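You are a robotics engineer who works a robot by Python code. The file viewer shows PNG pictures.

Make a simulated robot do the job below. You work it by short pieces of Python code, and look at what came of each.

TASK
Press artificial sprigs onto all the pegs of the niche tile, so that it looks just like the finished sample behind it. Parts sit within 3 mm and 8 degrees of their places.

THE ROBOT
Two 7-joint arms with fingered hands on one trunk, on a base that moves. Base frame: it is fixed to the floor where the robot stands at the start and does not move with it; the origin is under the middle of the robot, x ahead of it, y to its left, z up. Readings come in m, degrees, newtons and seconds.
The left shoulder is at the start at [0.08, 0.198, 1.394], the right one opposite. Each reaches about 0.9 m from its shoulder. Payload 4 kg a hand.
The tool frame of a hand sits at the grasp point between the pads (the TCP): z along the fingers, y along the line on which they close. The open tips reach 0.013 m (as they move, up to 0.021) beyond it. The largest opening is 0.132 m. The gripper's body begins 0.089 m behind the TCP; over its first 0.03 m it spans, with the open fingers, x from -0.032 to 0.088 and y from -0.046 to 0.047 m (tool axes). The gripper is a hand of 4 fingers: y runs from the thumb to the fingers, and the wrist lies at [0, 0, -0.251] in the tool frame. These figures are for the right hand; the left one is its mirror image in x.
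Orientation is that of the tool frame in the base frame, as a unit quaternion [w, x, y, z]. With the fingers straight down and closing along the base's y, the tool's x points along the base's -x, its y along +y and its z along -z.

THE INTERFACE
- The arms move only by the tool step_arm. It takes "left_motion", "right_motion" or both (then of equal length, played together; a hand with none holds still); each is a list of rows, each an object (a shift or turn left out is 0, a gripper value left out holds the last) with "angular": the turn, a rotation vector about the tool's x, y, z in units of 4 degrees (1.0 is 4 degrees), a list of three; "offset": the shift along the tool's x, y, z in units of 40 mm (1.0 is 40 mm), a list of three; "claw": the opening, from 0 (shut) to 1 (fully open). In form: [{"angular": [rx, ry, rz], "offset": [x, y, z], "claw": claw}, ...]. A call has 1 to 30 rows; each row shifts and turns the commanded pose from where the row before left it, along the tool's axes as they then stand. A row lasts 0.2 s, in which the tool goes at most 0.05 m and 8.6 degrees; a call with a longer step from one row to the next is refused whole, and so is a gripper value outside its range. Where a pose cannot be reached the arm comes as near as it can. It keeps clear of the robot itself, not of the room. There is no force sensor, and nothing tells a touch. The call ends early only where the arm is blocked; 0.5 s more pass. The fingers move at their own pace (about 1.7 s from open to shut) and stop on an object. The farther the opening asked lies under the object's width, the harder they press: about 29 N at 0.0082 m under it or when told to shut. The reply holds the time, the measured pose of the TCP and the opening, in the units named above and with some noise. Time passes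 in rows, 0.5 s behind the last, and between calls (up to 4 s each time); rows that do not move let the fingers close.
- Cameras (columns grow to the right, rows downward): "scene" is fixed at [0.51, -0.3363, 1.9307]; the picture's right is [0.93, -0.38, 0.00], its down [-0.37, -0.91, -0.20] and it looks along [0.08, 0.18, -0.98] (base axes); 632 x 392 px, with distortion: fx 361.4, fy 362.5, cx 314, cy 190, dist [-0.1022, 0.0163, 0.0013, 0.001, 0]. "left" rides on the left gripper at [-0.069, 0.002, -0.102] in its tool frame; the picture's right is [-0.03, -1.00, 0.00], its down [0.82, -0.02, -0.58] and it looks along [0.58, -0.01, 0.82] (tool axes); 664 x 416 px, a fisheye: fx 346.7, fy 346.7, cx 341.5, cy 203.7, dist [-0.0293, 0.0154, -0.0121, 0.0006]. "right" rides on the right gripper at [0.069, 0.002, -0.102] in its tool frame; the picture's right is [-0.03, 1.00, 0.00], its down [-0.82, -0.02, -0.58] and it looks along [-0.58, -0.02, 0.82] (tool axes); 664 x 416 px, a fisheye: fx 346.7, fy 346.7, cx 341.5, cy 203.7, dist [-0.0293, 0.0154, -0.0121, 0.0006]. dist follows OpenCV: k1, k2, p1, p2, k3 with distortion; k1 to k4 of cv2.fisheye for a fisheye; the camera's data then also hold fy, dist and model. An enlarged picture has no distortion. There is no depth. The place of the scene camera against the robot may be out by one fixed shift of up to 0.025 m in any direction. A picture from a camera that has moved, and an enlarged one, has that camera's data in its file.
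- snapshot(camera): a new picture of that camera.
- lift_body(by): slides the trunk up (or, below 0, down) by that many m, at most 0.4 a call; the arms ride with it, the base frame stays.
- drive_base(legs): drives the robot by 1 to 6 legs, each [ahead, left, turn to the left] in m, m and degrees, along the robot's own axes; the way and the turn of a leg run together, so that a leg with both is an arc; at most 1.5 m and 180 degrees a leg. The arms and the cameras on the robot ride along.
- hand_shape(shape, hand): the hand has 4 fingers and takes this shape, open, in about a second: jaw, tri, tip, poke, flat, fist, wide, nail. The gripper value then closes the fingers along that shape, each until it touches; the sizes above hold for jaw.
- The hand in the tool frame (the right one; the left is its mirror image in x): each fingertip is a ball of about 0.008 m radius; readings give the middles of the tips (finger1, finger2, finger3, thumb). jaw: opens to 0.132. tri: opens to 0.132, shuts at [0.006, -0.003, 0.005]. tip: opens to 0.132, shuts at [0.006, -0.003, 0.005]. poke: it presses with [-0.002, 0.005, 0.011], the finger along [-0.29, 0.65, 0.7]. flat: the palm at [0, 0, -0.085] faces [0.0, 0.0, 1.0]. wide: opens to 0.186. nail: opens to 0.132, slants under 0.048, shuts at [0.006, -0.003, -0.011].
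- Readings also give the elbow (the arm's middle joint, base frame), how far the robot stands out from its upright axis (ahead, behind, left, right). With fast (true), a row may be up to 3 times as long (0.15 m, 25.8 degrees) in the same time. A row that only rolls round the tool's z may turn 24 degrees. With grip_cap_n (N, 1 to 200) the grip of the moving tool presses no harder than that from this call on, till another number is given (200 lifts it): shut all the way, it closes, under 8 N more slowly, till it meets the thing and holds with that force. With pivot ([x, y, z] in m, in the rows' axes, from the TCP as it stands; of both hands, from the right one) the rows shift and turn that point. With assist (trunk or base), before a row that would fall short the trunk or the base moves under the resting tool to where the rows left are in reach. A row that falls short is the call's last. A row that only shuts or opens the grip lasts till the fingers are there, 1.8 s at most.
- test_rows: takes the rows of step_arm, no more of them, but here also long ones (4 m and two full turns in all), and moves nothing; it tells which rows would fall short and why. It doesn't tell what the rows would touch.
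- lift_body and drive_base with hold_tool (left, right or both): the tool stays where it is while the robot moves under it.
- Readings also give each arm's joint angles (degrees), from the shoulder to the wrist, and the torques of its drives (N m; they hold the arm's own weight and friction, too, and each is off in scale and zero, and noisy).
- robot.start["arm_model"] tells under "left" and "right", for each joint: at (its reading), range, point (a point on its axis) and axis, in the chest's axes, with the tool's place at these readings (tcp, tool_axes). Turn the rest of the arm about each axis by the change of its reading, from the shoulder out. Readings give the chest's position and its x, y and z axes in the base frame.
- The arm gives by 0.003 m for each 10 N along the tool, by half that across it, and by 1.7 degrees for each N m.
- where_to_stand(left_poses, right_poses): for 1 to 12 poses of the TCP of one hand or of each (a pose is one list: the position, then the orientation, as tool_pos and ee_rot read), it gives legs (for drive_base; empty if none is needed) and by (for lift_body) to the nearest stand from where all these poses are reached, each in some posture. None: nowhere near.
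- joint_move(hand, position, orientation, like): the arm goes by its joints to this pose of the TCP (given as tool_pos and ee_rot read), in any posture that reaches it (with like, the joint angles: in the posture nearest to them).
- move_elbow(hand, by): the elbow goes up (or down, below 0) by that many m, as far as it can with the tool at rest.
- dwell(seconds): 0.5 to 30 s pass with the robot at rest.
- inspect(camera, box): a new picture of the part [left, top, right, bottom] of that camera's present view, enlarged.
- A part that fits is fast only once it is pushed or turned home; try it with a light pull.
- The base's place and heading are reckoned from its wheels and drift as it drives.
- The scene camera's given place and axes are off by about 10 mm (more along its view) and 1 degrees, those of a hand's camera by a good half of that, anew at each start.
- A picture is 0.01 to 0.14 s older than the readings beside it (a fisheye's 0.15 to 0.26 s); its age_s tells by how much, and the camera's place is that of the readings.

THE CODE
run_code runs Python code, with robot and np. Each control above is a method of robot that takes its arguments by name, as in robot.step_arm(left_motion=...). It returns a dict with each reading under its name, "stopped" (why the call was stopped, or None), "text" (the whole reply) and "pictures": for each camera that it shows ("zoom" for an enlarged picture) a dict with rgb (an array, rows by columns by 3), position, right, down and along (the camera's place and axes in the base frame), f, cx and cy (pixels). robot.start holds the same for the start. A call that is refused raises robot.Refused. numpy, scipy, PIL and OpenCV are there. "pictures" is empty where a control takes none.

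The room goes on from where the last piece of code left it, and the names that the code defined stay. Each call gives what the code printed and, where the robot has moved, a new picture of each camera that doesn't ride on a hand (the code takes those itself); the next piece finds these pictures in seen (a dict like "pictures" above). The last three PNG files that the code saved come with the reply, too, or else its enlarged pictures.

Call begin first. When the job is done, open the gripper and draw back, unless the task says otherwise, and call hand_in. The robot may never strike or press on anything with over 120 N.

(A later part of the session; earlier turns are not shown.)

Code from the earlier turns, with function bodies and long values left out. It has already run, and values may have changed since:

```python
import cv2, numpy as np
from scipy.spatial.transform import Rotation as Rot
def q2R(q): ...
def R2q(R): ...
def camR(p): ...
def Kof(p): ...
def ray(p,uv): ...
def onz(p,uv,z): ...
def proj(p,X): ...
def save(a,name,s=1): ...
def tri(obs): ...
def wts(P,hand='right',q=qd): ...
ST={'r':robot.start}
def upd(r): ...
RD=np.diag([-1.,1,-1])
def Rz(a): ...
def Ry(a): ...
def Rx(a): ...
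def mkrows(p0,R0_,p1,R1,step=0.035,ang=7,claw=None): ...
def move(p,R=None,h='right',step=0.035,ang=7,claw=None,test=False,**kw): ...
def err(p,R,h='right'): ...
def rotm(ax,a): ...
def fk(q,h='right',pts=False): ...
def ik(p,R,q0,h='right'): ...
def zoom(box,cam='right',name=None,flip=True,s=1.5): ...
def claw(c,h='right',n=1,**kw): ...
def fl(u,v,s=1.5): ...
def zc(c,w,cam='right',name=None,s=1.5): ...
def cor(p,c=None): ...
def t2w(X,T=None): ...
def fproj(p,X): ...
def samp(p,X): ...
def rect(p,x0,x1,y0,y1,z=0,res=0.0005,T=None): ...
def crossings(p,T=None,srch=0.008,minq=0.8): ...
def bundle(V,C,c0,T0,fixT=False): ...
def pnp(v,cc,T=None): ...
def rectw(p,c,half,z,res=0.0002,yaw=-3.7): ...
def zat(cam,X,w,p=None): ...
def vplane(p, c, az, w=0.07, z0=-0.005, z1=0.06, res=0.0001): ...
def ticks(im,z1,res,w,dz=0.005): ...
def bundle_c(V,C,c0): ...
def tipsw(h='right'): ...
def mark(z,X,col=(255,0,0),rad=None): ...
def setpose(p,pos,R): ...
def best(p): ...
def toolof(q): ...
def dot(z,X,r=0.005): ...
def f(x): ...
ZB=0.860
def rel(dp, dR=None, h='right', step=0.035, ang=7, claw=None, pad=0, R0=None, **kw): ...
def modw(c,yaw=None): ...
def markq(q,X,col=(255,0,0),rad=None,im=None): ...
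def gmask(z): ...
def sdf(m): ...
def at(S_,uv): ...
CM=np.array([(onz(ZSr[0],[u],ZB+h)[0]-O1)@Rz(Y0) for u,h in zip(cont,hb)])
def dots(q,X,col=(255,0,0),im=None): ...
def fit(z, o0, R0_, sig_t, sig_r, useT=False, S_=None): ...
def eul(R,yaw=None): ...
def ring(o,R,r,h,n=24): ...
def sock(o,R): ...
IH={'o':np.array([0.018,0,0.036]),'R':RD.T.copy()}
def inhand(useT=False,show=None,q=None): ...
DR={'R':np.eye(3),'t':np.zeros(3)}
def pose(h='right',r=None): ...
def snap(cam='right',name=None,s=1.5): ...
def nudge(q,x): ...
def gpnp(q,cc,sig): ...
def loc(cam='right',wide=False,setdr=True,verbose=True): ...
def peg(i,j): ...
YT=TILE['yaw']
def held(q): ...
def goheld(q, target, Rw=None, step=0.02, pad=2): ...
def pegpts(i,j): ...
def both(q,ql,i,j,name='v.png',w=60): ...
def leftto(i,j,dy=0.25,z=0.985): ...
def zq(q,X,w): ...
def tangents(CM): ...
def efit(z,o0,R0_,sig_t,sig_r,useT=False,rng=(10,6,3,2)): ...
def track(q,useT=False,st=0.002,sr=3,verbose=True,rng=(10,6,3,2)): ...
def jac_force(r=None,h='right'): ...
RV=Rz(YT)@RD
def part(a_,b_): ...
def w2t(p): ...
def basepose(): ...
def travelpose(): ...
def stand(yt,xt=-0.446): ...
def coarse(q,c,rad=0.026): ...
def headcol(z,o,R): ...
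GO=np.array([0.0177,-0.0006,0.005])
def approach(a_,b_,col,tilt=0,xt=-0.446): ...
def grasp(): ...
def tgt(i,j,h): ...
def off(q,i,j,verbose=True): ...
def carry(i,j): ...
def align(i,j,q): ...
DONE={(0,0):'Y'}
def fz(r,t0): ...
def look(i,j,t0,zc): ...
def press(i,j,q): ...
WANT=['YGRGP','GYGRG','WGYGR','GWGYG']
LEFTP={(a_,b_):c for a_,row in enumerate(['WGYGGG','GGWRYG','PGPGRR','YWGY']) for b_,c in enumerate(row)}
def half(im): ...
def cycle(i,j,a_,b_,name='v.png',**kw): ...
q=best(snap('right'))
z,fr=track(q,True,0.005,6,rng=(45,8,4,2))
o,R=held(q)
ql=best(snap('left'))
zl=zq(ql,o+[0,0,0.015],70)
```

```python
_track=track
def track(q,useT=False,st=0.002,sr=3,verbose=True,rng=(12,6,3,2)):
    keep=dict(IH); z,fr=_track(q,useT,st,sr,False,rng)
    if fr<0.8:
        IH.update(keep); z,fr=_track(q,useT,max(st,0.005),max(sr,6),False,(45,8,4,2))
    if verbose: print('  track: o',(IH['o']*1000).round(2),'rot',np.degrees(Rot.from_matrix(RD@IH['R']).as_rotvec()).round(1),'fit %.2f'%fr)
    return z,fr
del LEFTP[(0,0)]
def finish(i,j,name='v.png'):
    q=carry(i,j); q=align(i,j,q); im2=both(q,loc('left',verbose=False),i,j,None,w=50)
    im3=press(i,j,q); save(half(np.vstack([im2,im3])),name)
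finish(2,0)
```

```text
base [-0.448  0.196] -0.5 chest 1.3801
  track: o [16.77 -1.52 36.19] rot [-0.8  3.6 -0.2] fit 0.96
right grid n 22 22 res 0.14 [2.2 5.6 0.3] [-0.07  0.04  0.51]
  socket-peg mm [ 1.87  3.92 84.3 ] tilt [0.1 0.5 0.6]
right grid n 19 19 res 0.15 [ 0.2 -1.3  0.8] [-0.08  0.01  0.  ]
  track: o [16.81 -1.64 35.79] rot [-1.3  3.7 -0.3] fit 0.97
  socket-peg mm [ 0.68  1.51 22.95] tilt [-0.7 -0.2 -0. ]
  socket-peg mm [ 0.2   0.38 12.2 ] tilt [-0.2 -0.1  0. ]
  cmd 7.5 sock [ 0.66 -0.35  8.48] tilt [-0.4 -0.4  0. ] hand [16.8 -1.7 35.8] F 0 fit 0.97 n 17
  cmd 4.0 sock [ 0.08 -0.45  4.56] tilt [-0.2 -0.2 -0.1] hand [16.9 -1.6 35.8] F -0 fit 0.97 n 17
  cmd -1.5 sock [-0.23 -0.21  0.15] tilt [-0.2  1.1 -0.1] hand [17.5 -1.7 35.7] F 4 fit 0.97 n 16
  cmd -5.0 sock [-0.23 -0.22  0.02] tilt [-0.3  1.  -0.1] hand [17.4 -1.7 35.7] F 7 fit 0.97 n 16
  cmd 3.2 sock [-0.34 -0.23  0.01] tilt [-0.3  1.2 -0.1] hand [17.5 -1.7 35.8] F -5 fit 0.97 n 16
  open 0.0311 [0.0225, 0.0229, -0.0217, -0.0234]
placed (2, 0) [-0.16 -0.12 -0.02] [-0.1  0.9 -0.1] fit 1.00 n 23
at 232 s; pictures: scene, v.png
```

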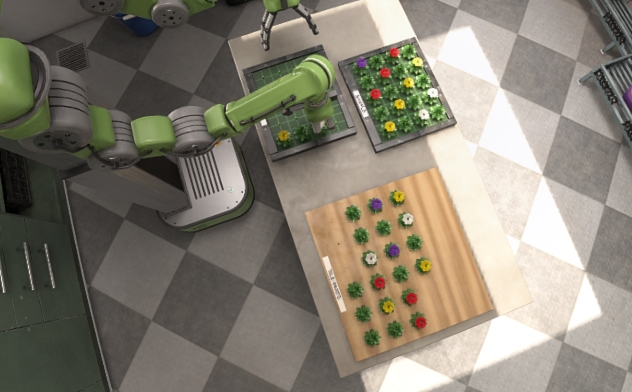

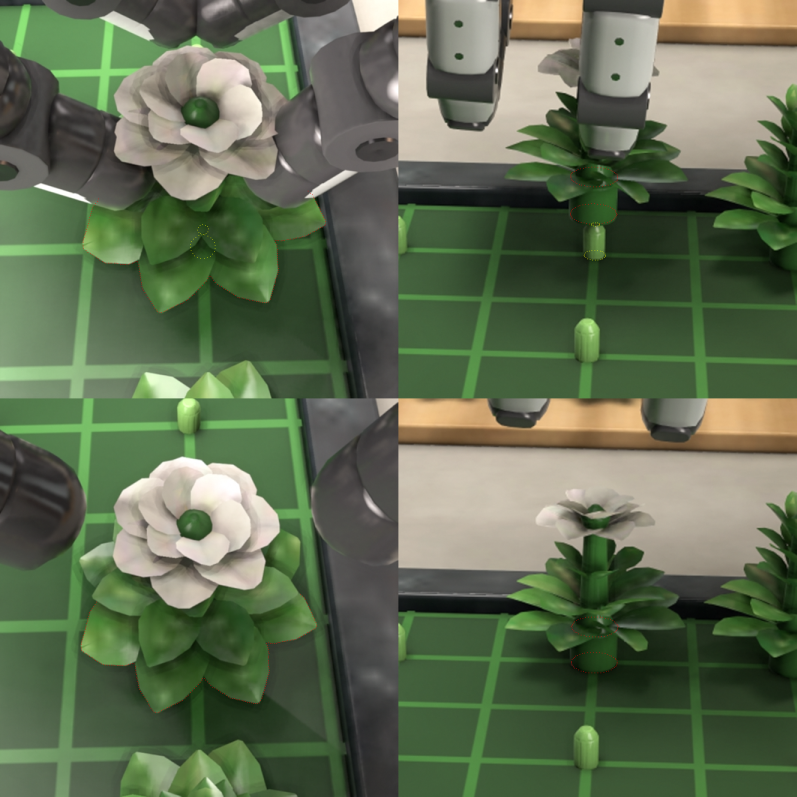

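```python
BIAS=np.array([0.00015,-0.00005,0.00075])
cycle(3,0,1,0,'v1.png')
cycle(0,1,0,3,'v2.png')
```

```text
=== peg (3, 0) G from (1, 0)
base [-0.451 -0.086] 0.1 chest 1.3816
found G [ 74. 115.  52.] score 2.00 shift [-1.   0.3  0.1] rot [-0.1  0.5  0.3] res 0.24 1.00
  pinch off [-0.78 -0.13  2.17] fit 1.00
  pinch off [-0.39 -0.23  1.62] fit 1.00
  pinch off [ 0.31  0.14 -1.07] fit 1.00
  track: o [17.87 -0.61 40.69] rot [ 0.9  1.3 -0.3] fit 0.99
  width 0.0109 0.01 [0.0183, 0.0171, 0.004] [0.0194, -0.0159, 0.0048]
  track: o [17.31 -0.42 40.12] rot [ 0.8  1.2 -0.6] fit 1.00
  track: o [17.44 -0.43 40.2 ] rot [ 0.9  1.7 -0.6] fit 1.00
  height over board 12.6 0.01
base [-0.442  0.202] -0.2 chest 1.3811
  track: o [17.44 -0.38 40.2 ] rot [ 1.1  2.2 -0.1] fit 0.99
right grid n 13 13 res 0.15 [4.  2.2 0.6] [0.05 0.03 0.4 ]
  socket-peg mm [ 4.98  2.44 86.32] tilt [ 0.1 -1.2  1.6]
right grid n 10 10 res 0.17 [1.3 0.7 0.5] [0.01 0.01 0.09]
  track: o [16.43 -0.5  39.91] rot [1.1 0.8 1.2] fit 0.98
  socket-peg mm [ 1.45 -0.22 19.66] tilt [-0.3 -0.   0.2]
  socket-peg mm [ 0.17  0.42 14.04] tilt [ 0.2 -0.2  0.2]
  cmd 7.5 sock [0.14 0.17 7.43] tilt [-0.2  0.5 -1.7] hand [17.3 -0.7 39.7] F -0 fit 0.99 n 9
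  cmd 4.0 sock [-0.31 -0.29  3.79] tilt [ 0.   0.3 -1.6] hand [17.2 -0.6 39.7] F -0 fit 0.99 n 9
  cmd -1.5 sock [-0.12 -0.06  0.24] tilt [-0.   1.1 -1.6] hand [17.6 -0.7 39.2] F 2 fit 1.00 n 9
  cmd -5.0 sock [-0.09 -0.02  0.01] tilt [-0.   1.2 -1.6] hand [17.7 -0.7 38.3] F 5 fit 0.99 n 9
  cmd 3.2 sock [-0.09 -0.08  0.33] tilt [-0.1  1.  -1.6] hand [17.3 -0.7 40.1] F -5 fit 1.00 n 9
  open 0.0283 [0.0234, 0.0223, -0.0235, -0.0219]
placed (3, 0) [-0.03 -0.04  0.03] [ 0.2  1.  -1.6] fit 1.00 n 14
=== peg (0, 1) G from (0, 3)
base [-0.445 -0.288] -0.3 chest 1.3805
found G [59. 93. 41.] score 1.99 shift [ 1.3 -2.7  0. ] rot [-0.1  0.4 -0. ] res 0.24 1.00
  pinch off [ 0.6  -0.6  -0.78] fit 1.00
  pinch off [ 0.72 -0.23  0.1 ] fit 1.00
  pinch off [ 0.22 -0.05  0.37] fit 1.00
  track: o [18.   -0.78 38.44] rot [-0.4  1.4  0. ] fit 1.00
  width 0.0144 0.0114 [0.0182, 0.0169, 0.0045] [0.0193, -0.0169, 0.0049]
  track: o [17.46 -0.72 37.44] rot [ 0.   1.2 -0.2] fit 0.99
  track: o [17.53 -0.72 37.66] rot [-0.3  1.5 -0.3] fit 0.99
  height over board 14.2 0.0116
base [-0.447  0.256] -0.8 chest 1.3823
  track: o [17.46 -0.66 37.63] rot [-0.1  1.8  0. ] fit 0.96
right grid n 13 13 res 0.12 [ 0.8  5.7 -0.5] [0.   0.   0.89]
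  socket-peg mm [ 1.82  8.26 84.43] tilt [-0.3 -0.4  0.9]
right grid n 13 12 res 0.20 [-0.2  1.3 -0.2] [ 0.01 -0.07 -0.03]
  track: o [17.3 -0.6 36.9] rot [-0.2  1.2  0.1] fit 0.97
  socket-peg mm [ 0.06 -0.1  22.8 ] tilt [ 0.4 -0.4  0.2]
  socket-peg mm [-0.7  -1.05 12.69] tilt [-0.2 -0.1 -0.3]
  socket-peg mm [-0.55 -0.51 13.18] tilt [-0.1 -0.2 -0. ]
  cmd 7.5 sock [-0.49  0.05  7.92] tilt [-0.1 -0.6 -0.1] hand [17.  -0.6 36.8] F -0 fit 0.98 n 12
  cmd 4.0 sock [-0.04  0.21  4.72] tilt [-0.6 -2.1  0. ] hand [16.1 -0.9 36.8] F 0 fit 0.97 n 12
  cmd -1.5 sock [0.11 0.09 0.05] tilt [0.  0.2 0. ] hand [17.5 -0.5 36.1] F 2 fit 0.98 n 12
  cmd -5.0 sock [ 0.05  0.08 -0.04] tilt [-0.   0.5  0. ] hand [17.3 -0.6 35.9] F 8 fit 1.00 n 11
  cmd 3.2 sock [ 0.02  0.12 -0.  ] tilt [0.1 0.4 0. ] hand [17.1 -0.6 38. ] F -5 fit 0.99 n 12
  open 0.0295 [0.0235, 0.0218, -0.0219, -0.0219]
placed (0, 1) [0.02 0.04 0.19] [ 0.   0.7 -0. ] fit 1.00 n 14
at 304 s; pictures: scene, v1.png, v2.png
```

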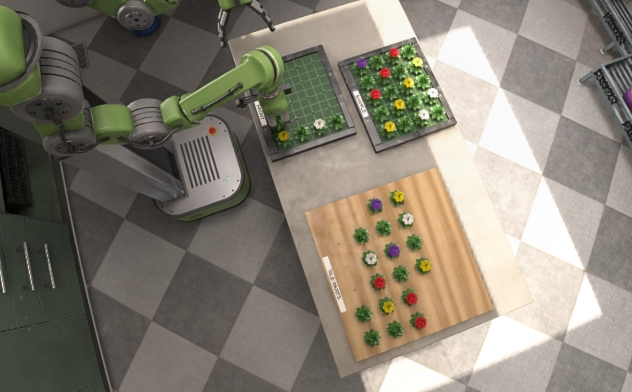

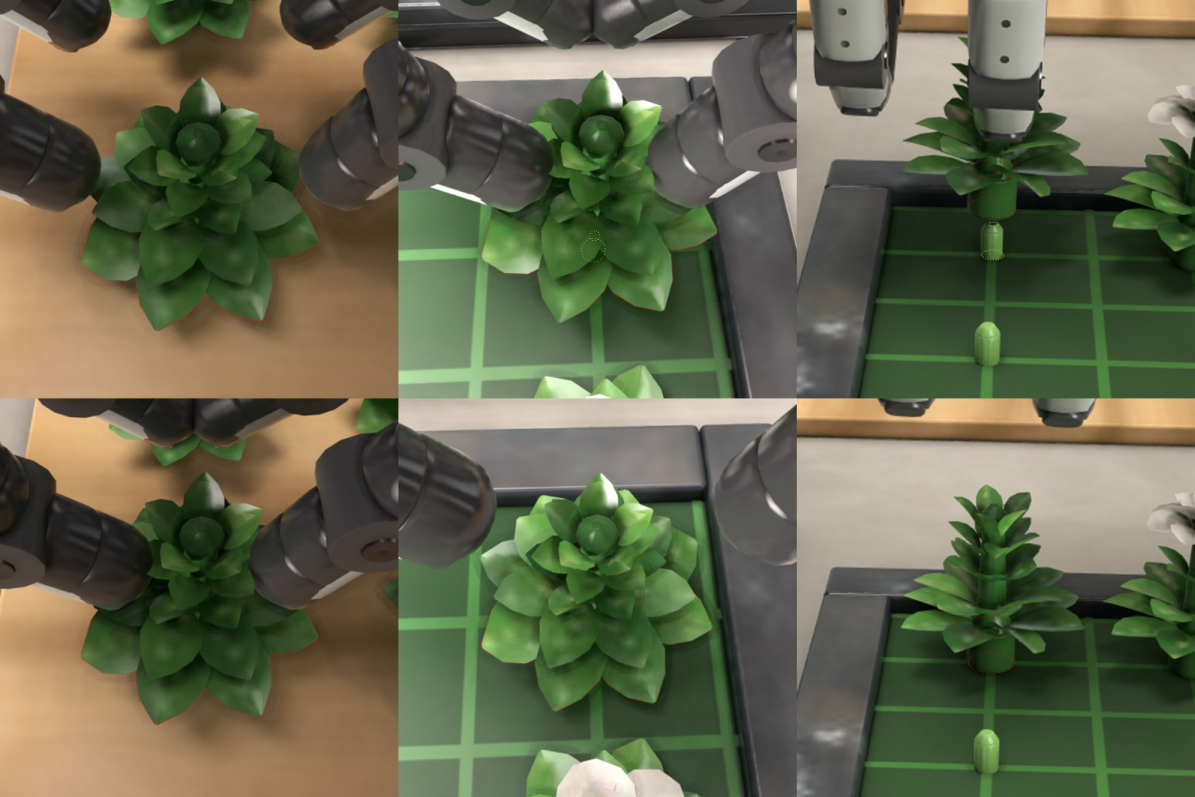

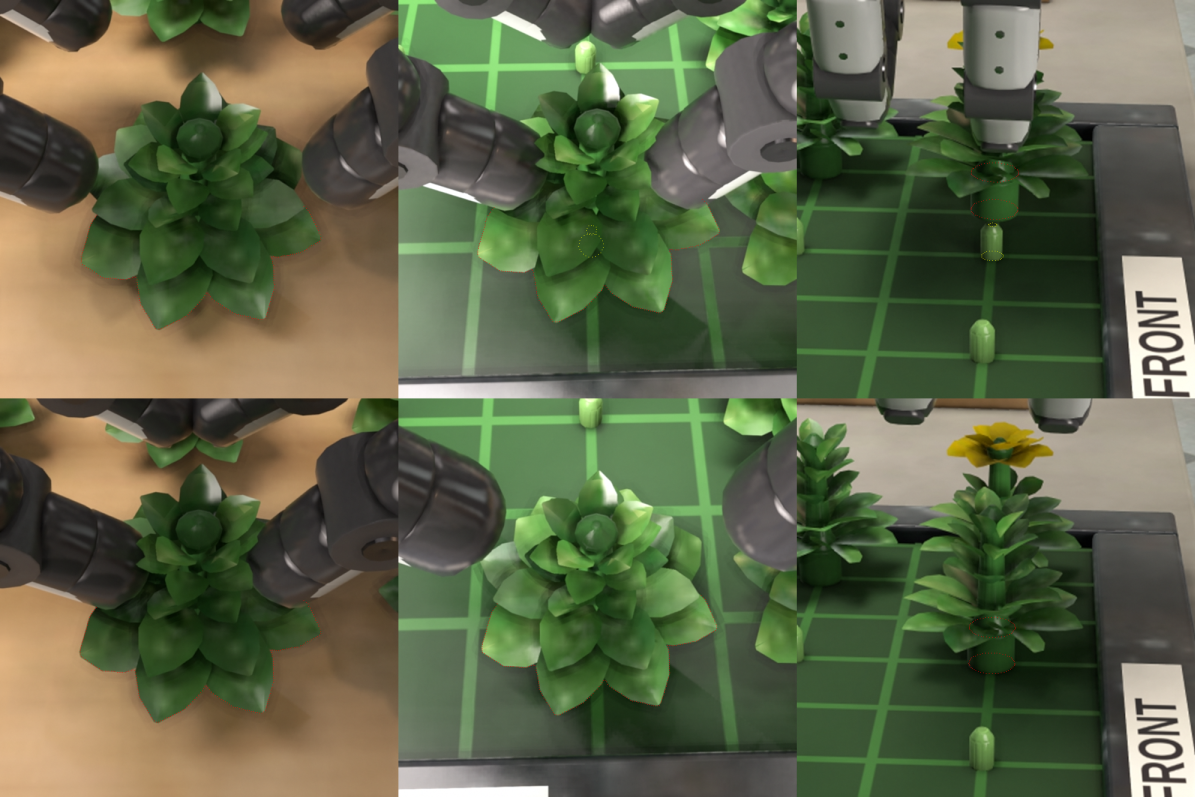

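```python
def pegcheck(i,j,ql):
    zl=zq(ql,peg(i,j)+[0,0,0.018],50); e=Rz(YT)@[1,0,0]; us=np.arange(-0.009,0.00901,0.0001)
    pr=np.mean([samp(zl,peg(i,j)+us[:,None]*e+[0,0,h])[:,0] for h in (0.004,0.0045,0.005,0.0055)],0)
    box=(np.abs(np.arange(-45,46))<=30)*1.0; box=np.where(box>0,1/61,-1/30)
    sc=np.correlate(pr,box,'valid'); k=np.argmax(sc); dx=us[45+k]*1000
    print('  peg seen at dx %.1f mm, contrast %.0f'%(dx,sc[k])); return dx,sc[k]
def finish(i,j,name='v.png',pre=None):
    q=carry(i,j); q=align(i,j,q); ql=loc('left',verbose=False); im2=both(q,ql,i,j,None,w=50)
    dx,ct=pegcheck(i,j,ql)
    if ct<12 or abs(dx)>(1.0 if ql['n']>=4 else 3): save(im2,'v.png'); raise RuntimeError('peg not where expected')
    im3=press(i,j,q)
    save(half(np.vstack([im2,im3]) if pre is None else np.vstack([np.hstack([pre[0],im2]),np.hstack([pre[1],im3])])),name)
def cycle(i,j,a_,b_,name='v.png',**kw):
    assert LEFTP[(a_,b_)]==WANT[i][j] and (i,j) not in DONE
    print('=== peg',(i,j),WANT[i][j],'from',(a_,b_))
    ims=approach(a_,b_,WANT[i][j],**kw); del LEFTP[(a_,b_)]; g=grasp()
    finish(i,j,name,[ims[1],g])
def carry(i,j):
    p,R=pose(); rel([0,0,0.05],step=0.012); p,R=pose(); rel([0,0,1.0-p[2]],dR=RV@R.T,step=0.02,ang=4)
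    y0=basepose()[0][1]; stand(j*0.055)
    DR['t']=DR['t']+[0,0.012*(basepose()[0][1]-y0),0]   # the usual drift of a trip
    leftto(i,j)
    q=best(snap('right')); z,fr=track(q,False,0.003,5,rng=(16,6,3,2))
    if fr<0.6: save(dots(z,held(q)[0]+CM@held(q)[1].T)[::-1,::-1],'v.png'); raise RuntimeError('sprig lost on the way')
    goheld(q,tgt(i,j,0.085),Rz(YT),step=0.025)
    q=loc(wide=True)
    if q['n']<3: raise RuntimeError('no grid')
    return q
cycle(1,1,1,4,'v1.png')
cycle(2,1,0,4,'v2.png')
cycle(3,1,1,2,'v3.png')
```

```text
=== peg (1, 1) Y from (1, 4)
base [-0.449 -0.343] -0.6 chest 1.3838
found Y [157. 130.   9.] score 1.98 shift [-1.8 -3.8 -0.2] rot [ 0.   0.4 -0.1] res 0.24 1.00
  pinch off [-1.28  0.1   1.25] fit 1.00
  pinch off [-0.29 -0.19  1.2 ] fit 1.00
  track: o [18.18 -1.68 37.24] rot [-0.4  1.4  0.1] fit 0.99
  width 0.0173 0.0132 [0.0181, 0.0155, 0.0042] [0.0187, -0.0156, 0.0041]
  track: o [18.18 -1.75 36.61] rot [-0.1  1.5 -0.1] fit 0.99
  track: o [18.02 -2.07 35.99] rot [-1.   1.9 -0.6] fit 1.00
  height over board 14.1 0.0131
base [-0.451  0.252] 0.5 chest 1.3848
  track: o [18.38 -2.14 35.9 ] rot [-1.1  3.  -0.6] fit 0.97
right grid n 17 17 res 0.13 [ 1.4  0.5 -0.1] [-0.01 -0.02  0.96]
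  socket-peg mm [ 2.17  1.52 86.08] tilt [ 0.3 -1.2  1.1]
right grid n 17 17 res 0.21 [-0.8 -1.2  0.4] [ 0.02 -0.04 -0.  ]
  track: o [17.59 -2.05 35.26] rot [-0.7  2.  -0.3] fit 0.97
  socket-peg mm [-0.58 -0.09 23.08] tilt [0.3 0.  0.2]
  socket-peg mm [-0.4   0.06 11.98] tilt [-0.2 -0.   0.2]
  peg seen at dx 0.3 mm, contrast 66
  cmd 7.5 sock [-0.57  0.34  8.83] tilt [-0.2 -0.2  0.3] hand [17.5 -2.  35.2] F -0 fit 0.97 n 16
  cmd 4.0 sock [-0.36  0.02  5.09] tilt [-0.2 -1.   0.2] hand [16.9 -2.1 35.2] F -0 fit 0.98 n 15
  cmd -1.5 sock [-0.07 -0.01  0.19] tilt [-0.1  0.7  0.3] hand [17.8 -1.9 35.1] F 4 fit 0.98 n 15
  cmd -5.0 sock [-0.18  0.    0.25] tilt [-0.1  1.1  0.2] hand [17.9 -1.9 35. ] F 7 fit 0.98 n 16
  cmd 3.2 sock [-0.11  0.02  0.15] tilt [-0.1  0.9  0.3] hand [17.6 -2.  35.6] F -5 fit 0.98 n 16
  open 0.0303 [0.0235, 0.0219, -0.022, -0.0226]
placed (1, 1) [-0.05 -0.   -0.02] [-0.   1.   0.3] fit 1.00 n 16
=== peg (2, 1) G from (0, 4)
base [-0.443 -0.356] -0.1 chest 1.3836
found G [61. 96. 41.] score 1.98 shift [4.  0.8 0.4] rot [-0.2  0.3 -0.2] res 0.25 1.00
  pinch off [-0.11 -0.45  0.96] fit 1.00
  track: o [18.08 -0.95 37.76] rot [-1.1  0.9 -1.3] fit 0.99
  width 0.0141 0.012 [0.0184, 0.0156, 0.004] [0.0177, -0.0147, 0.0055]
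  track: o [17.77 -0.76 36.58] rot [-0.4  0.9 -3.9] fit 1.00
  track: o [17.79 -0.76 36.68] rot [-0.4  1.1 -4. ] fit 0.99
  height over board 12.9 0.012
base [-0.446  0.258] -0.3 chest 1.3885
  track: o [17.88 -0.93 36.39] rot [-1.7  1.  -4.3] fit 0.97
right grid n 15 15 res 0.13 [-5.1  3.7 -0.2] [-0.02  0.05  1.13]
  socket-peg mm [-4.47  4.93 85.86] tilt [0.2 0.6 1. ]
right grid n 16 14 res 0.19 [-0.9 -0.4  0.8] [ 0.05 -0.01  0.02]
  track: o [18.16 -0.94 36.16] rot [-1.6  1.5 -4.6] fit 0.99
  socket-peg mm [-1.33 -0.73 21.36] tilt [-0.  -0.2 -0. ]
  socket-peg mm [ 0.54 -0.35 13.7 ] tilt [ 0.1 -0.1 -0. ]
  peg seen at dx 0.2 mm, contrast 61
  cmd 7.5 sock [ 0.39 -0.23  7.97] tilt [ 0.1  0.1 -0.1] hand [18.3 -0.9 36.2] F -0 fit 0.99 n 15
  cmd 4.0 sock [0.35 0.07 5.09] tilt [-0.1  0.3 -0.1] hand [18.5 -0.9 36.2] F -1 fit 1.00 n 14
  cmd -1.5 sock [-0.06  0.09 -0.01] tilt [-0.   1.1 -0.2] hand [19.  -0.8 35.9] F 3 fit 0.99 n 13
  cmd -5.0 sock [-0.11  0.06 -0.02] tilt [-0.1  1.2 -0.2] hand [19.1 -1.  35.7] F 7 fit 0.99 n 13
  cmd 3.2 sock [-0.11  0.07 -0.01] tilt [ 0.   1.1 -0.2] hand [19.  -0.9 36.5] F -6 fit 0.99 n 13
  open 0.0299 [0.0231, 0.022, -0.0225, -0.0236]
placed (2, 1) [-0.12  0.09  0.03] [ 0.2  1.1 -0.2] fit 0.99 n 16
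=== peg (3, 1) W from (1, 2)
base [-0.447 -0.236] -0.3 chest 1.381
found W [189. 176. 167.] score 1.99 shift [-4.8  2.5  0.2] rot [ 0.   0.5 -0. ] res 0.25 1.00
  pinch off [-1.67  0.5  -0.78] fit 1.00
  pinch off [-1.09 -0.2   0.12] fit 1.00
  pinch off [0.45 0.23 0.3 ] fit 1.00
  track: o [17.17 -1.73 36.63] rot [0.4 5.6 0.7] fit 0.96
  width 0.0186 0.0149 [0.0174, 0.0151, 0.0051] [0.0176, -0.0155, 0.005]
  track: o [16.84 -1.95 36.54] rot [-0.6  5.8  0.7] fit 0.96
  track: o [16.6  -1.93 36.61] rot [-0.6  5.5  0.8] fit 0.96
  height over board 14.5 0.0141
base [-0.443  0.237] -0.7 chest 1.3823
  track: o [16.67 -1.73 36.49] rot [-0.4  6.   0.8] fit 0.95
right grid n 10 10 res 0.12 [0.4 4.8 0.1] [0.01 0.03 0.81]
  socket-peg mm [ 0.15  5.44 86.08] tilt [-0.3  0.1  1.1]
right grid n 10 9 res 0.18 [1.4 0.1 0. ] [ 0.   -0.01  0.08]
  track: o [16.65 -1.84 36.14] rot [-0.7  5.9  1. ] fit 0.96
  socket-peg mm [ 1.75  0.63 22.28] tilt [ 0.2 -0.2  0.1]
  socket-peg mm [-0.37 -0.38 12.44] tilt [-0.1  0.1 -0.1]
  peg seen at dx 0.3 mm, contrast 58
  cmd 7.5 sock [-0.36  0.02  8.23] tilt [-0.1  0.  -0.1] hand [16.6 -1.8 36.1] F 1 fit 0.96 n 10
  cmd 4.0 sock [ 0.04 -0.28  4.44] tilt [-0.1 -0.1 -0. ] hand [16.6 -1.8 36.1] F 0 fit 0.97 n 10
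  cmd -1.5 sock [-0.12  0.07 -0.24] tilt [-0.1  0.8 -0. ] hand [16.9 -1.8 36.2] F 5 fit 0.97 n 10
  cmd -5.0 sock [-0.2   0.01 -0.04] tilt [-0.1  0.9  0.5] hand [16.7 -1.7 36. ] F 8 fit 0.97 n 10
  cmd 3.2 sock [-0.19 -0.3   3.85] tilt [-0.2 -0.4  0.8] hand [15.9 -1.8 36.2] F 1 fit 0.96 n 10
left grid n 24 24 res 0.15 [1.2 0.9 1.1] [ 0.   -0.09  0.04]
Traceback (most recent call last):
  File "code48", line 32, in <module>
    cycle(3,1,1,2,'v3.png')
    ~~~~~^^^^^^^^^^^^^^^^^^
  File "code48", line 18, in cycle
    finish(i,j,name,[ims[1],g])
    ~~~~~~^^^^^^^^^^^^^^^^^^^^^
  File "code48", line 12, in finish
    im3=press(i,j,q)
  File "code43", line 24, in press
    if d2[2]>max(d[2],0)+0.8: both(q,loc('left'),i,j,w=50); raise RuntimeError('came off in the pull')
                                                            ^^^^^^^^^^^^^^^^^^^^^^^^^^^^^^^^^^^^^^^^^^
RuntimeError: came off in the pull
at 410 s; pictures: scene, v1.png, v2.png, v.png
```

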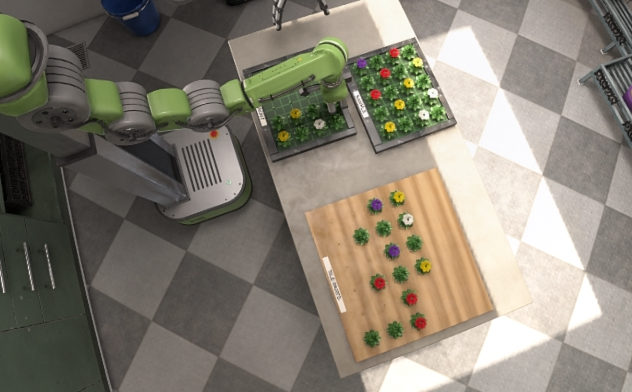

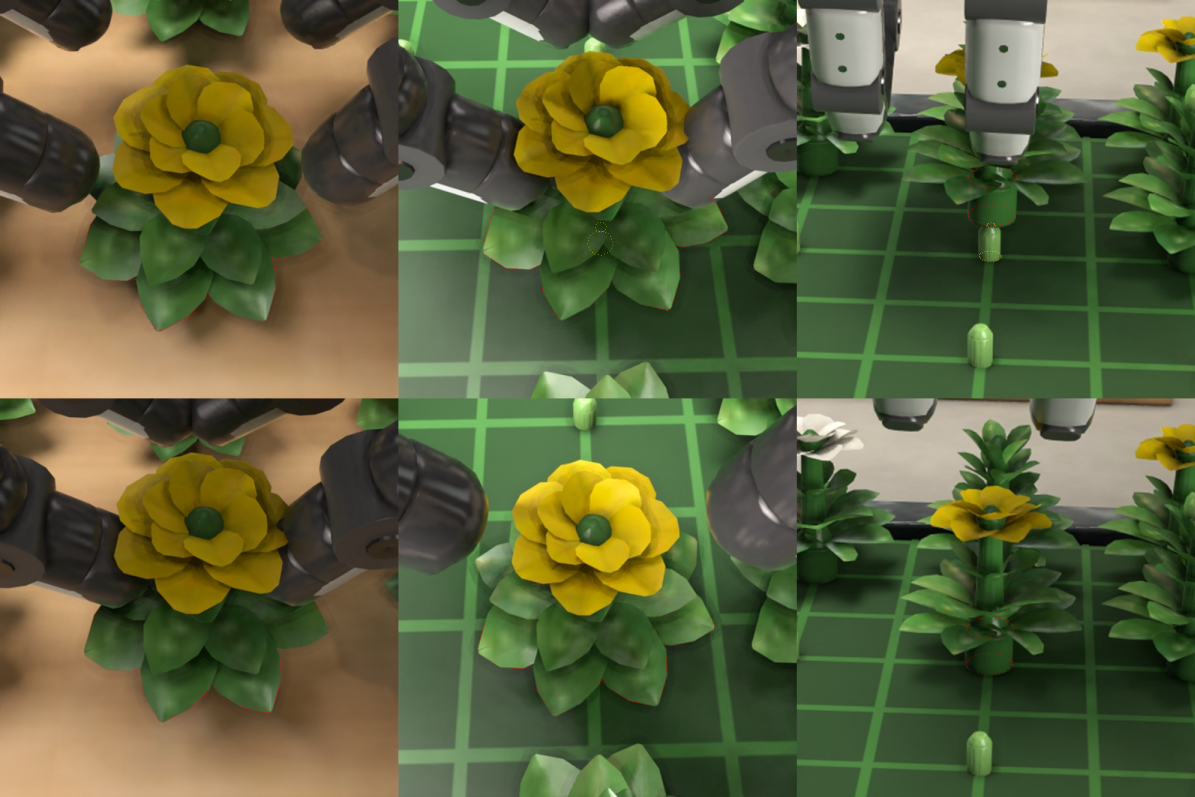

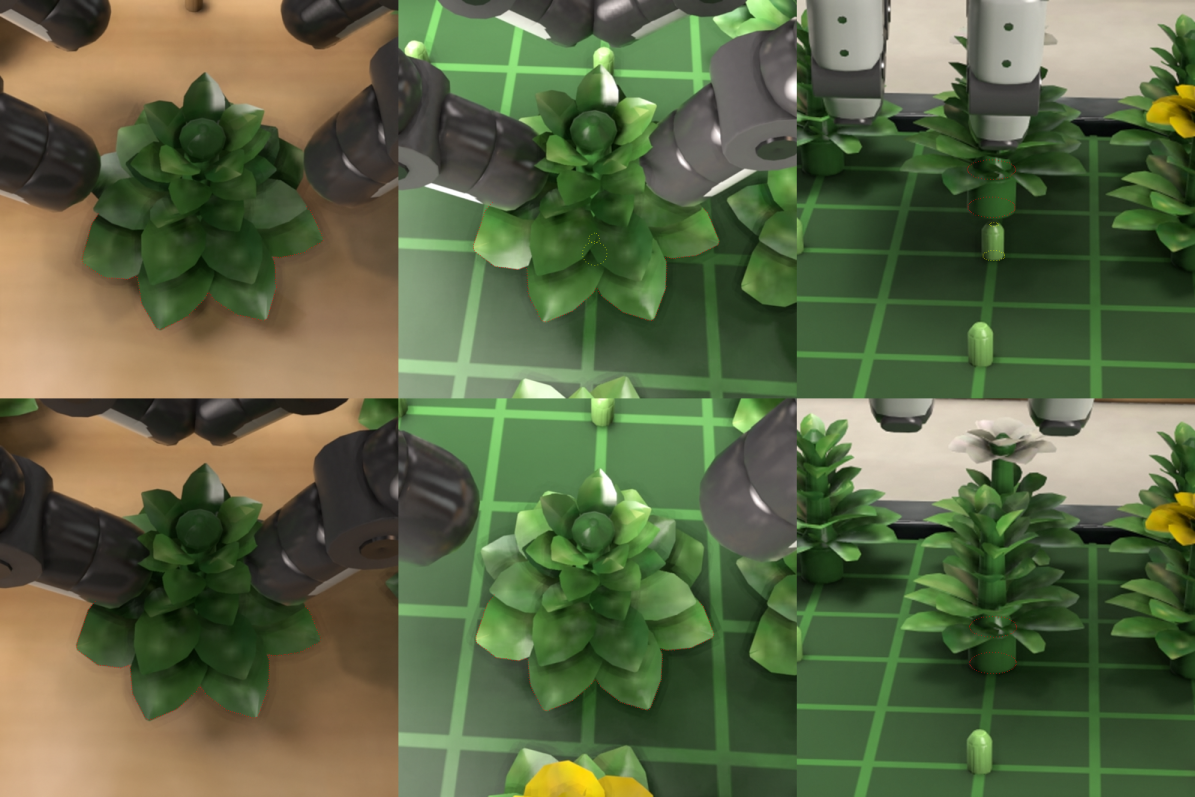

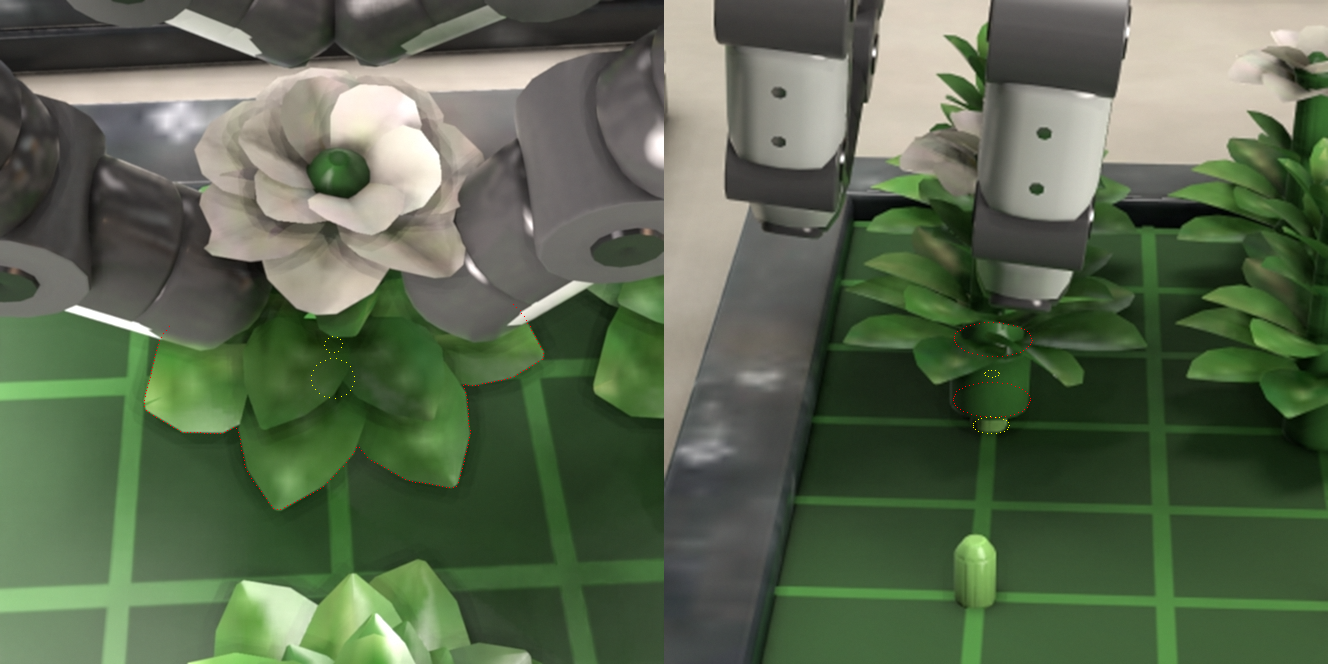

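```python
def press(i,j,q,pull=2.2):
    zc=off(q,i,j,False)[2]; t0=np.array(ST['r']['right_joint torques'])[1:4]
    def to(zt,step=0.0015):
        nonlocal zc
        rel([0,0,(zt-zc)/1000],step=step,pad=1); zc=zt; return look(i,j,t0,zc)
    for zt in (7.5,4.0):
        if zt>zc-1: continue
        q,d,e,fr=to(zt)
        if d[2]>zt+2.5 or np.abs(e[:2]).max()>6 or np.hypot(*d[:2])>1.6 or fr<0.5:
            both(q,loc('left'),i,j,w=50); raise RuntimeError('socket not entering')
    q,d,e,fr=to(-1.5)
    q,d,e,fr=to(-6.0)
    if d[2]>0.7:
        q,d,e,fr=to(-8.0)
        if d[2]>0.7: both(q,loc('left'),i,j,w=50); raise RuntimeError('not home')
    q,d2,e,fr=to(pull-1.0,0.002)
    for k in range(3):
        if d2[2]>max(d[2],0)+0.8: both(q,loc('left'),i,j,w=50); raise RuntimeError('came off in the pull')
        if fz(ST['r'],t0)<-2.8 or k==2: break
        q,d2,e,fr=to(zc+0.9)
    rel([0,0,(0.0-zc)/1000],step=0.0015,pad=1)
    r=claw(0.029/0.132); print('  open',r['right_gripper_width'],[t[1] for t in r['right_fingertips']])
    rel([0,0,0.02],step=0.007); rel(Rz(YT)@[-0.015,0,0.03],step=0.015,pad=2)
    q=loc(verbose=False); z=zq(q,peg(i,j)+[0,0,0.022],150); o,R,m,fr=efit(z,tgt(i,j,0),Rz(YT),[.002]*3,[4]*3)
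    print('placed',(i,j),(Rz(-YT)@(o-tgt(i,j,0))*1000).round(2),eul(R,YT).round(1),'fit %.2f n %d'%(fr,q['n']))
    ql=loc('left',verbose=False); zl=zq(ql,peg(i,j)+[0,0,0.02],50)
    DONE[(i,j)]=headcol(z,o,R)[0]
    return np.hstack([dots(z,o+CM@R.T)[::-1,::-1],dots(zl,sock(peg(i,j),np.eye(3)))[::-1,::-1]])
q=loc(); track(q); save(press(3,1,q),'v.png')
```

```text
right grid n 10 10 res 0.21 [ 0.6 -0.3  0.1] [ 0.   -0.02  0.03]
  track: o [15.9  -1.85 36.24] rot [-0.8  5.3  1.9] fit 0.97
  cmd -1.5 sock [ 0.18  0.   -0.21] tilt [-0.1  0.1  0.7] hand [16.2 -1.8 36.2] F 2 fit 0.96 n 10
  cmd -6.0 sock [ 0.24  0.03 -0.41] tilt [-0.1  0.9  0.6] hand [16.4 -1.8 36.2] F 8 fit 0.97 n 10
  cmd 1.2 sock [ 0.14 -0.01 -0.22] tilt [-0.1  0.4  0.7] hand [16.2 -1.8 36.3] F -1 fit 0.97 n 10
  cmd 2.1 sock [0.2  0.04 0.8 ] tilt [-0.1  0.3  0.7] hand [16.2 -1.9 36.3] F -2 fit 0.97 n 10
left grid n 22 22 res 0.11 [ 0.8  0.3 -0.1] [ 0.02 -0.05  0.05]
Traceback (most recent call last):
  File "code49", line 30, in <module>
    q=loc(); track(q); save(press(3,1,q),'v.png')
                            ~~~~~^^^^^^^
  File "code49", line 19, in press
    if d2[2]>max(d[2],0)+0.8: both(q,loc('left'),i,j,w=50); raise RuntimeError('came off in the pull')
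                                                            ^^^^^^^^^^^^^^^^^^^^^^^^^^^^^^^^^^^^^^^^^^
RuntimeError: came off in the pull
at 415 s; pictures: scene, v.png
```

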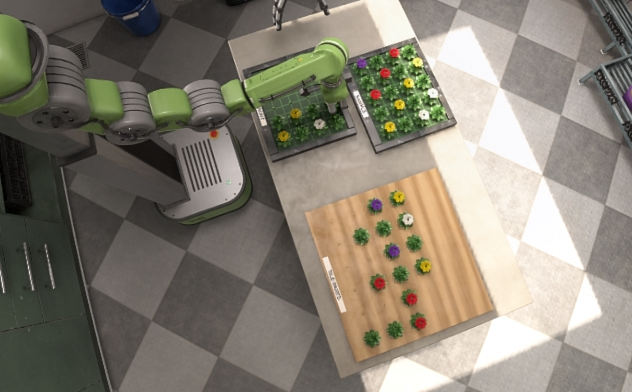

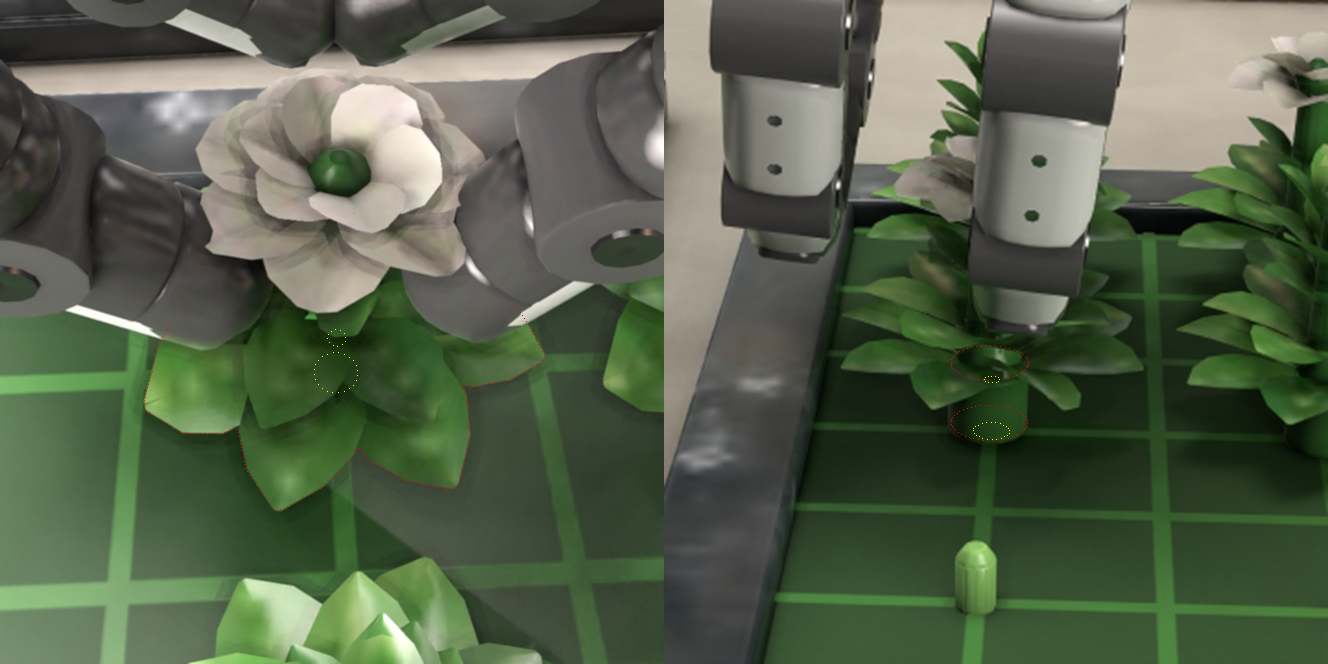

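```python
t0=np.array(ST['r']['right_joint torques'])[1:4]; zc=2.1
def to(zt,i,j,step=0.0015):
    global zc
    rel([0,0,(zt-zc)/1000],step=step,pad=1); zc=zt; return look(i,j,t0,zc)
for zt in (-3,-7,-10): to(zt,3,1)
for zt in (1.2,2.1,3.0):
    q,d,e,fr=to(zt,3,1,0.002)
    if d[2]>0.6: break
```

```text
cmd -3.0 sock [ 0.06 -0.21 -0.26] tilt [-0.   0.6  0.7] hand [16.4 -1.8 36.2] F 5 fit 0.97 n 10
  cmd -7.0 sock [ 0.17 -0.17 -0.29] tilt [0.  0.9 0.5] hand [16.6 -1.8 36.1] F 10 fit 0.97 n 10
  cmd -10.0 sock [ 0.17 -0.14 -0.48] tilt [-0.1  1.   0.6] hand [16.6 -1.8 36.1] F 14 fit 0.97 n 10
  cmd 1.2 sock [ 0.14 -0.26  0.38] tilt [0.  0.7 0.7] hand [16.4 -1.8 36.3] F 0 fit 0.97 n 10
  cmd 2.1 sock [ 0.1  -0.28  1.32] tilt [0.  0.4 0.7] hand [16.3 -1.8 36.2] F 0 fit 0.97 n 10
at 420 s; pictures: scene, 865_zoom.png, 868_zoom.png, 871_zoom.png
```

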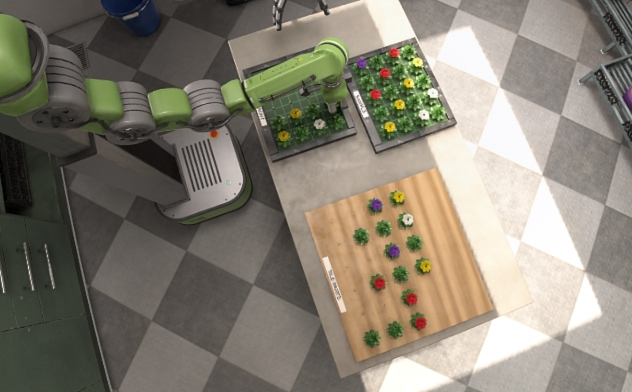

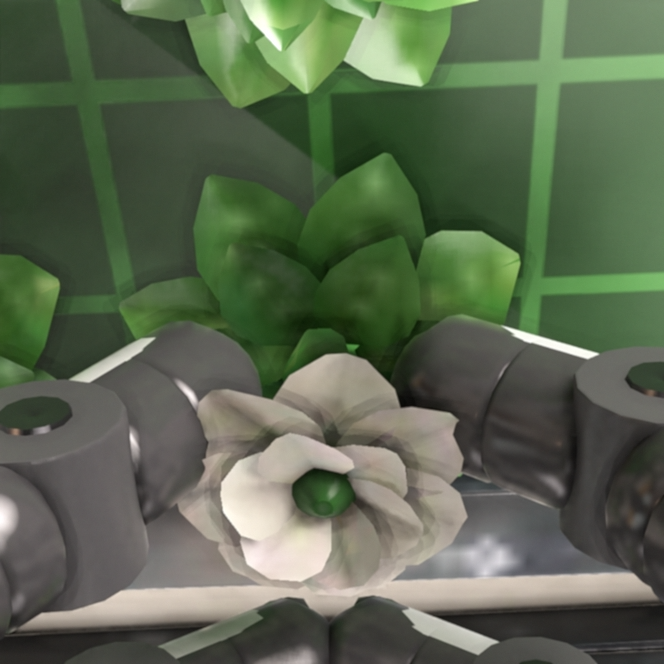

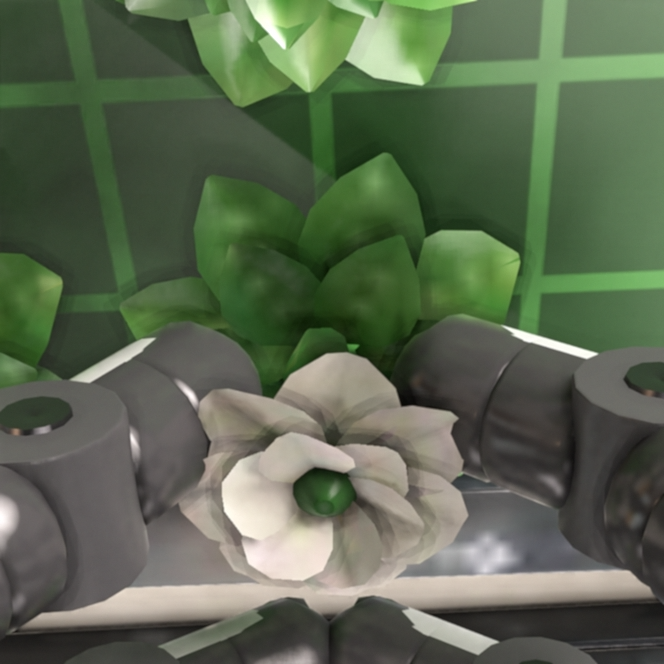

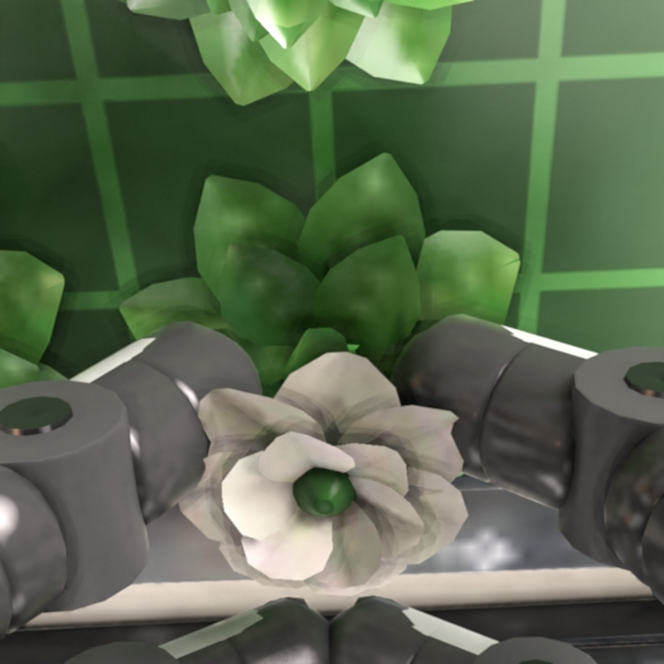

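```python
rel([0,0,0.012],step=0.003); rel([0,0,0.046],step=0.012,pad=3)
q=loc(); track(q); 
ql=loc('left'); zl=zq(ql,peg(3,1)+[0,0,0.03],70); save(zl['rgb'][::-1,::-1],'v1.png')
q=align(3,1,q); save(press(3,1,q),'v2.png')
```

```text
right grid n 10 10 res 0.15 [ 1.  -0.4 -0.4] [0.02 0.03 0.02]
  track: o [16.09 -1.87 36.44] rot [-0.4  6.2  2. ] fit 0.93
left grid n 24 24 res 0.12 [1.5 0.8 0.6] [-0.03 -0.04  0.06]
  socket-peg mm [ 1.98 -1.12 58.6 ] tilt [0.1 0.3 0.9]
right grid n 9 9 res 0.18 [ 1.2 -0.4  0.3] [0.02 0.03 0.03]
  track: o [15.94 -1.96 36.26] rot [-0.7  5.8  1.9] fit 0.94
  socket-peg mm [-0.79  0.33 24.02] tilt [-0.3 -0.4 -0.2]
  socket-peg mm [ 0.46 -0.47 12.68] tilt [-0.2  0.2  0.3]
  cmd 7.5 sock [ 0.29 -0.39  7.74] tilt [-0.2  0.5  0.3] hand [16.1 -1.9 36.3] F -0 fit 0.96 n 10
  cmd 4.0 sock [0.22 0.03 4.71] tilt [-0.3  0.7  0.3] hand [16.2 -2.  36.2] F -1 fit 0.97 n 10
  cmd -1.5 sock [-0.2   0.06 -0.14] tilt [-0.1  1.3  0.3] hand [16.4 -1.9 36.3] F 4 fit 0.96 n 10
  cmd -6.0 sock [-0.16  0.07 -0.19] tilt [-0.1  1.3 -0.7] hand [16.8 -2.1 36.1] F 10 fit 0.96 n 10
  cmd 1.2 sock [-0.15  0.01 -0.12] tilt [-0.2  1.3 -0.8] hand [16.7 -2.  36.4] F 1 fit 0.96 n 10
  cmd 2.1 sock [-0.17  0.03 -0.12] tilt [-0.1  1.2 -0.9] hand [16.8 -1.8 36.4] F 1 fit 0.96 n 10
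  cmd 3.0 sock [-0.16  0.05 -0.11] tilt [-0.1  1.2 -0.9] hand [16.7 -1.8 36.4] F -2 fit 0.96 n 10
  open 0.0291 [0.0229, 0.0223, -0.0214, -0.0227]
placed (3, 1) [-0.22  0.07 -0.12] [-0.   1.3 -0.8] fit 1.00 n 11
at 436 s; pictures: scene, v1.png, v2.png
```

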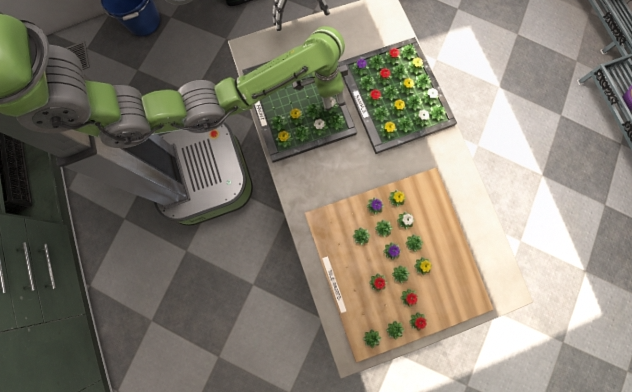

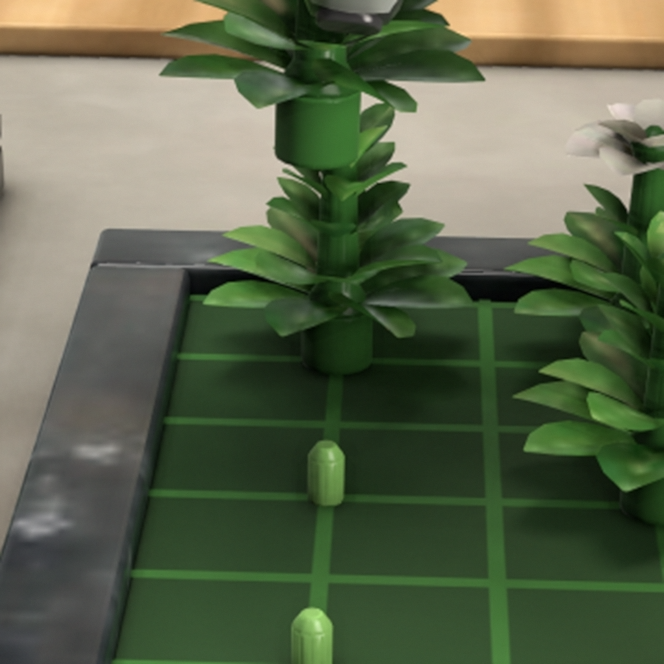

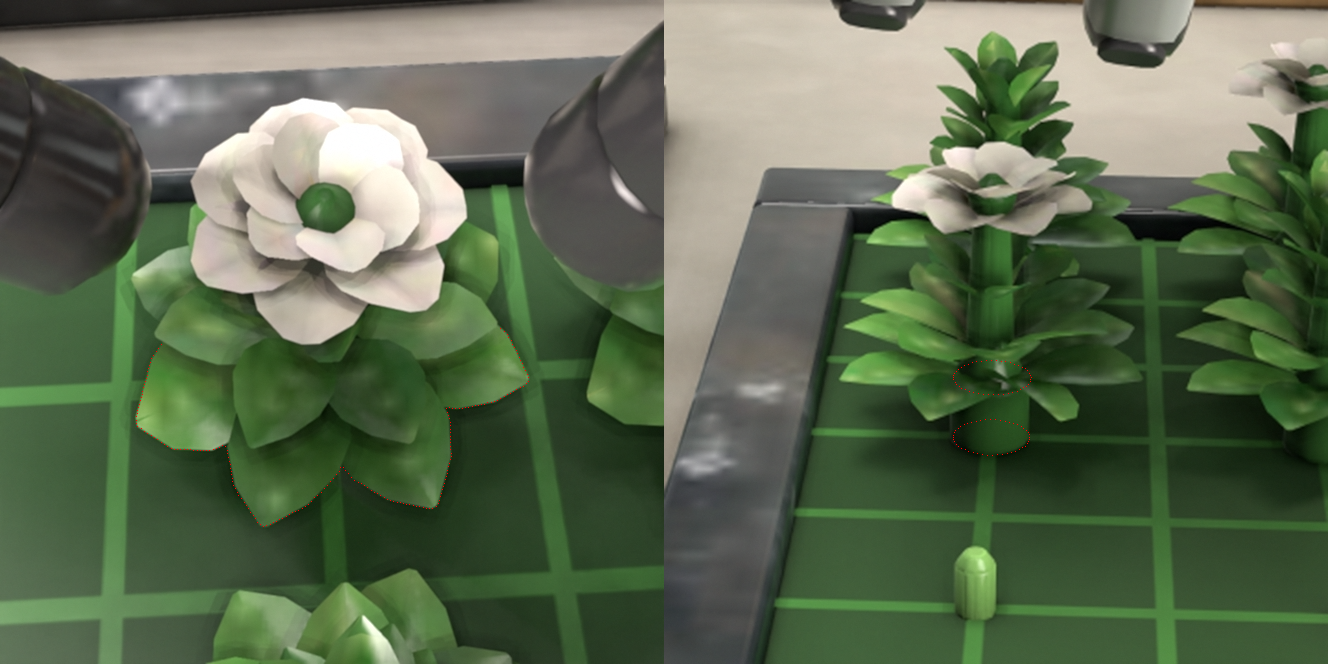

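```python
def pulltest(i,j,cap=2,n=4):
    q=loc(verbose=False); tp,tR=toolof(q); o=tgt(i,j,0); Rg=RV
    rel(o+[0,0,0.066]-Rg@GO-tp,dR=Rg@tR.T,step=0.02,ang=4,R0=tR)
    rel([0,0,0.029-0.066],step=0.008,pad=1); rel([0,0,0.002],step=0.002,pad=1)
    q=loc(verbose=False); tp,tR=toolof(q); IH['o'],IH['R']=tR.T@(o-tp),tR.T@Rz(YT); track(q); z0=tp[2]
    t0=np.array(ST['r']['right_joint torques'])[1:4]
    claw(0.022/0.132,grip_cap_n=cap); r=claw(0,grip_cap_n=cap); print(r['right_gripper_width'],[t[1] for t in r['right_fingertips']])
    out=[]
    for k in range(n+1):
        if k: rel([0,0,0.001],step=0.001,pad=1)
        q,d,e,fr=look(i,j,t0,k); print('     tool dz %.2f'%((toolof(q)[0][2]-z0)*1000)); out.append(d[2])
        if d[2]>0.8 or fz(ST['r'],t0)<-3.5: break
    return out
pulltest(3,1)
```

```text
track: o [19.43 -1.12 34.59] rot [-0.1  1.  -0.5] fit 0.99
0.0139 [0.0201, 0.0093, -0.0094, -0.0172]
  cmd 0.0 sock [-0.13  0.12  0.08] tilt [ 0.   1.1 -0.8] hand [19.4 -0.1 36.1] F 1 fit 0.99 n 10
     tool dz 1.45
  cmd 1.0 sock [-0.1   0.12  0.03] tilt [ 0.   1.  -0.8] hand [19.5 -0.5 36.1] F -2 fit 1.00 n 10
     tool dz 1.42
  cmd 2.0 sock [-0.08  0.09  0.1 ] tilt [ 0.   1.  -0.8] hand [19.6 -0.5 36.2] F -2 fit 0.99 n 10
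     tool dz 1.59
  cmd 3.0 sock [-0.05  0.08 -0.04] tilt [-0.   1.  -0.8] hand [19.4 -0.8 36.9] F -3 fit 0.99 n 10
     tool dz 2.16
  cmd 4.0 sock [-0.11  0.12 -0.11] tilt [ 0.1  1.1 -0.8] hand [19.5 -0.3 37.9] F -4 fit 1.00 n 10
     tool dz 3.05
at 444 s; pictures: scene, 932_zoom.png, 935_zoom.png, 938_zoom.png
```

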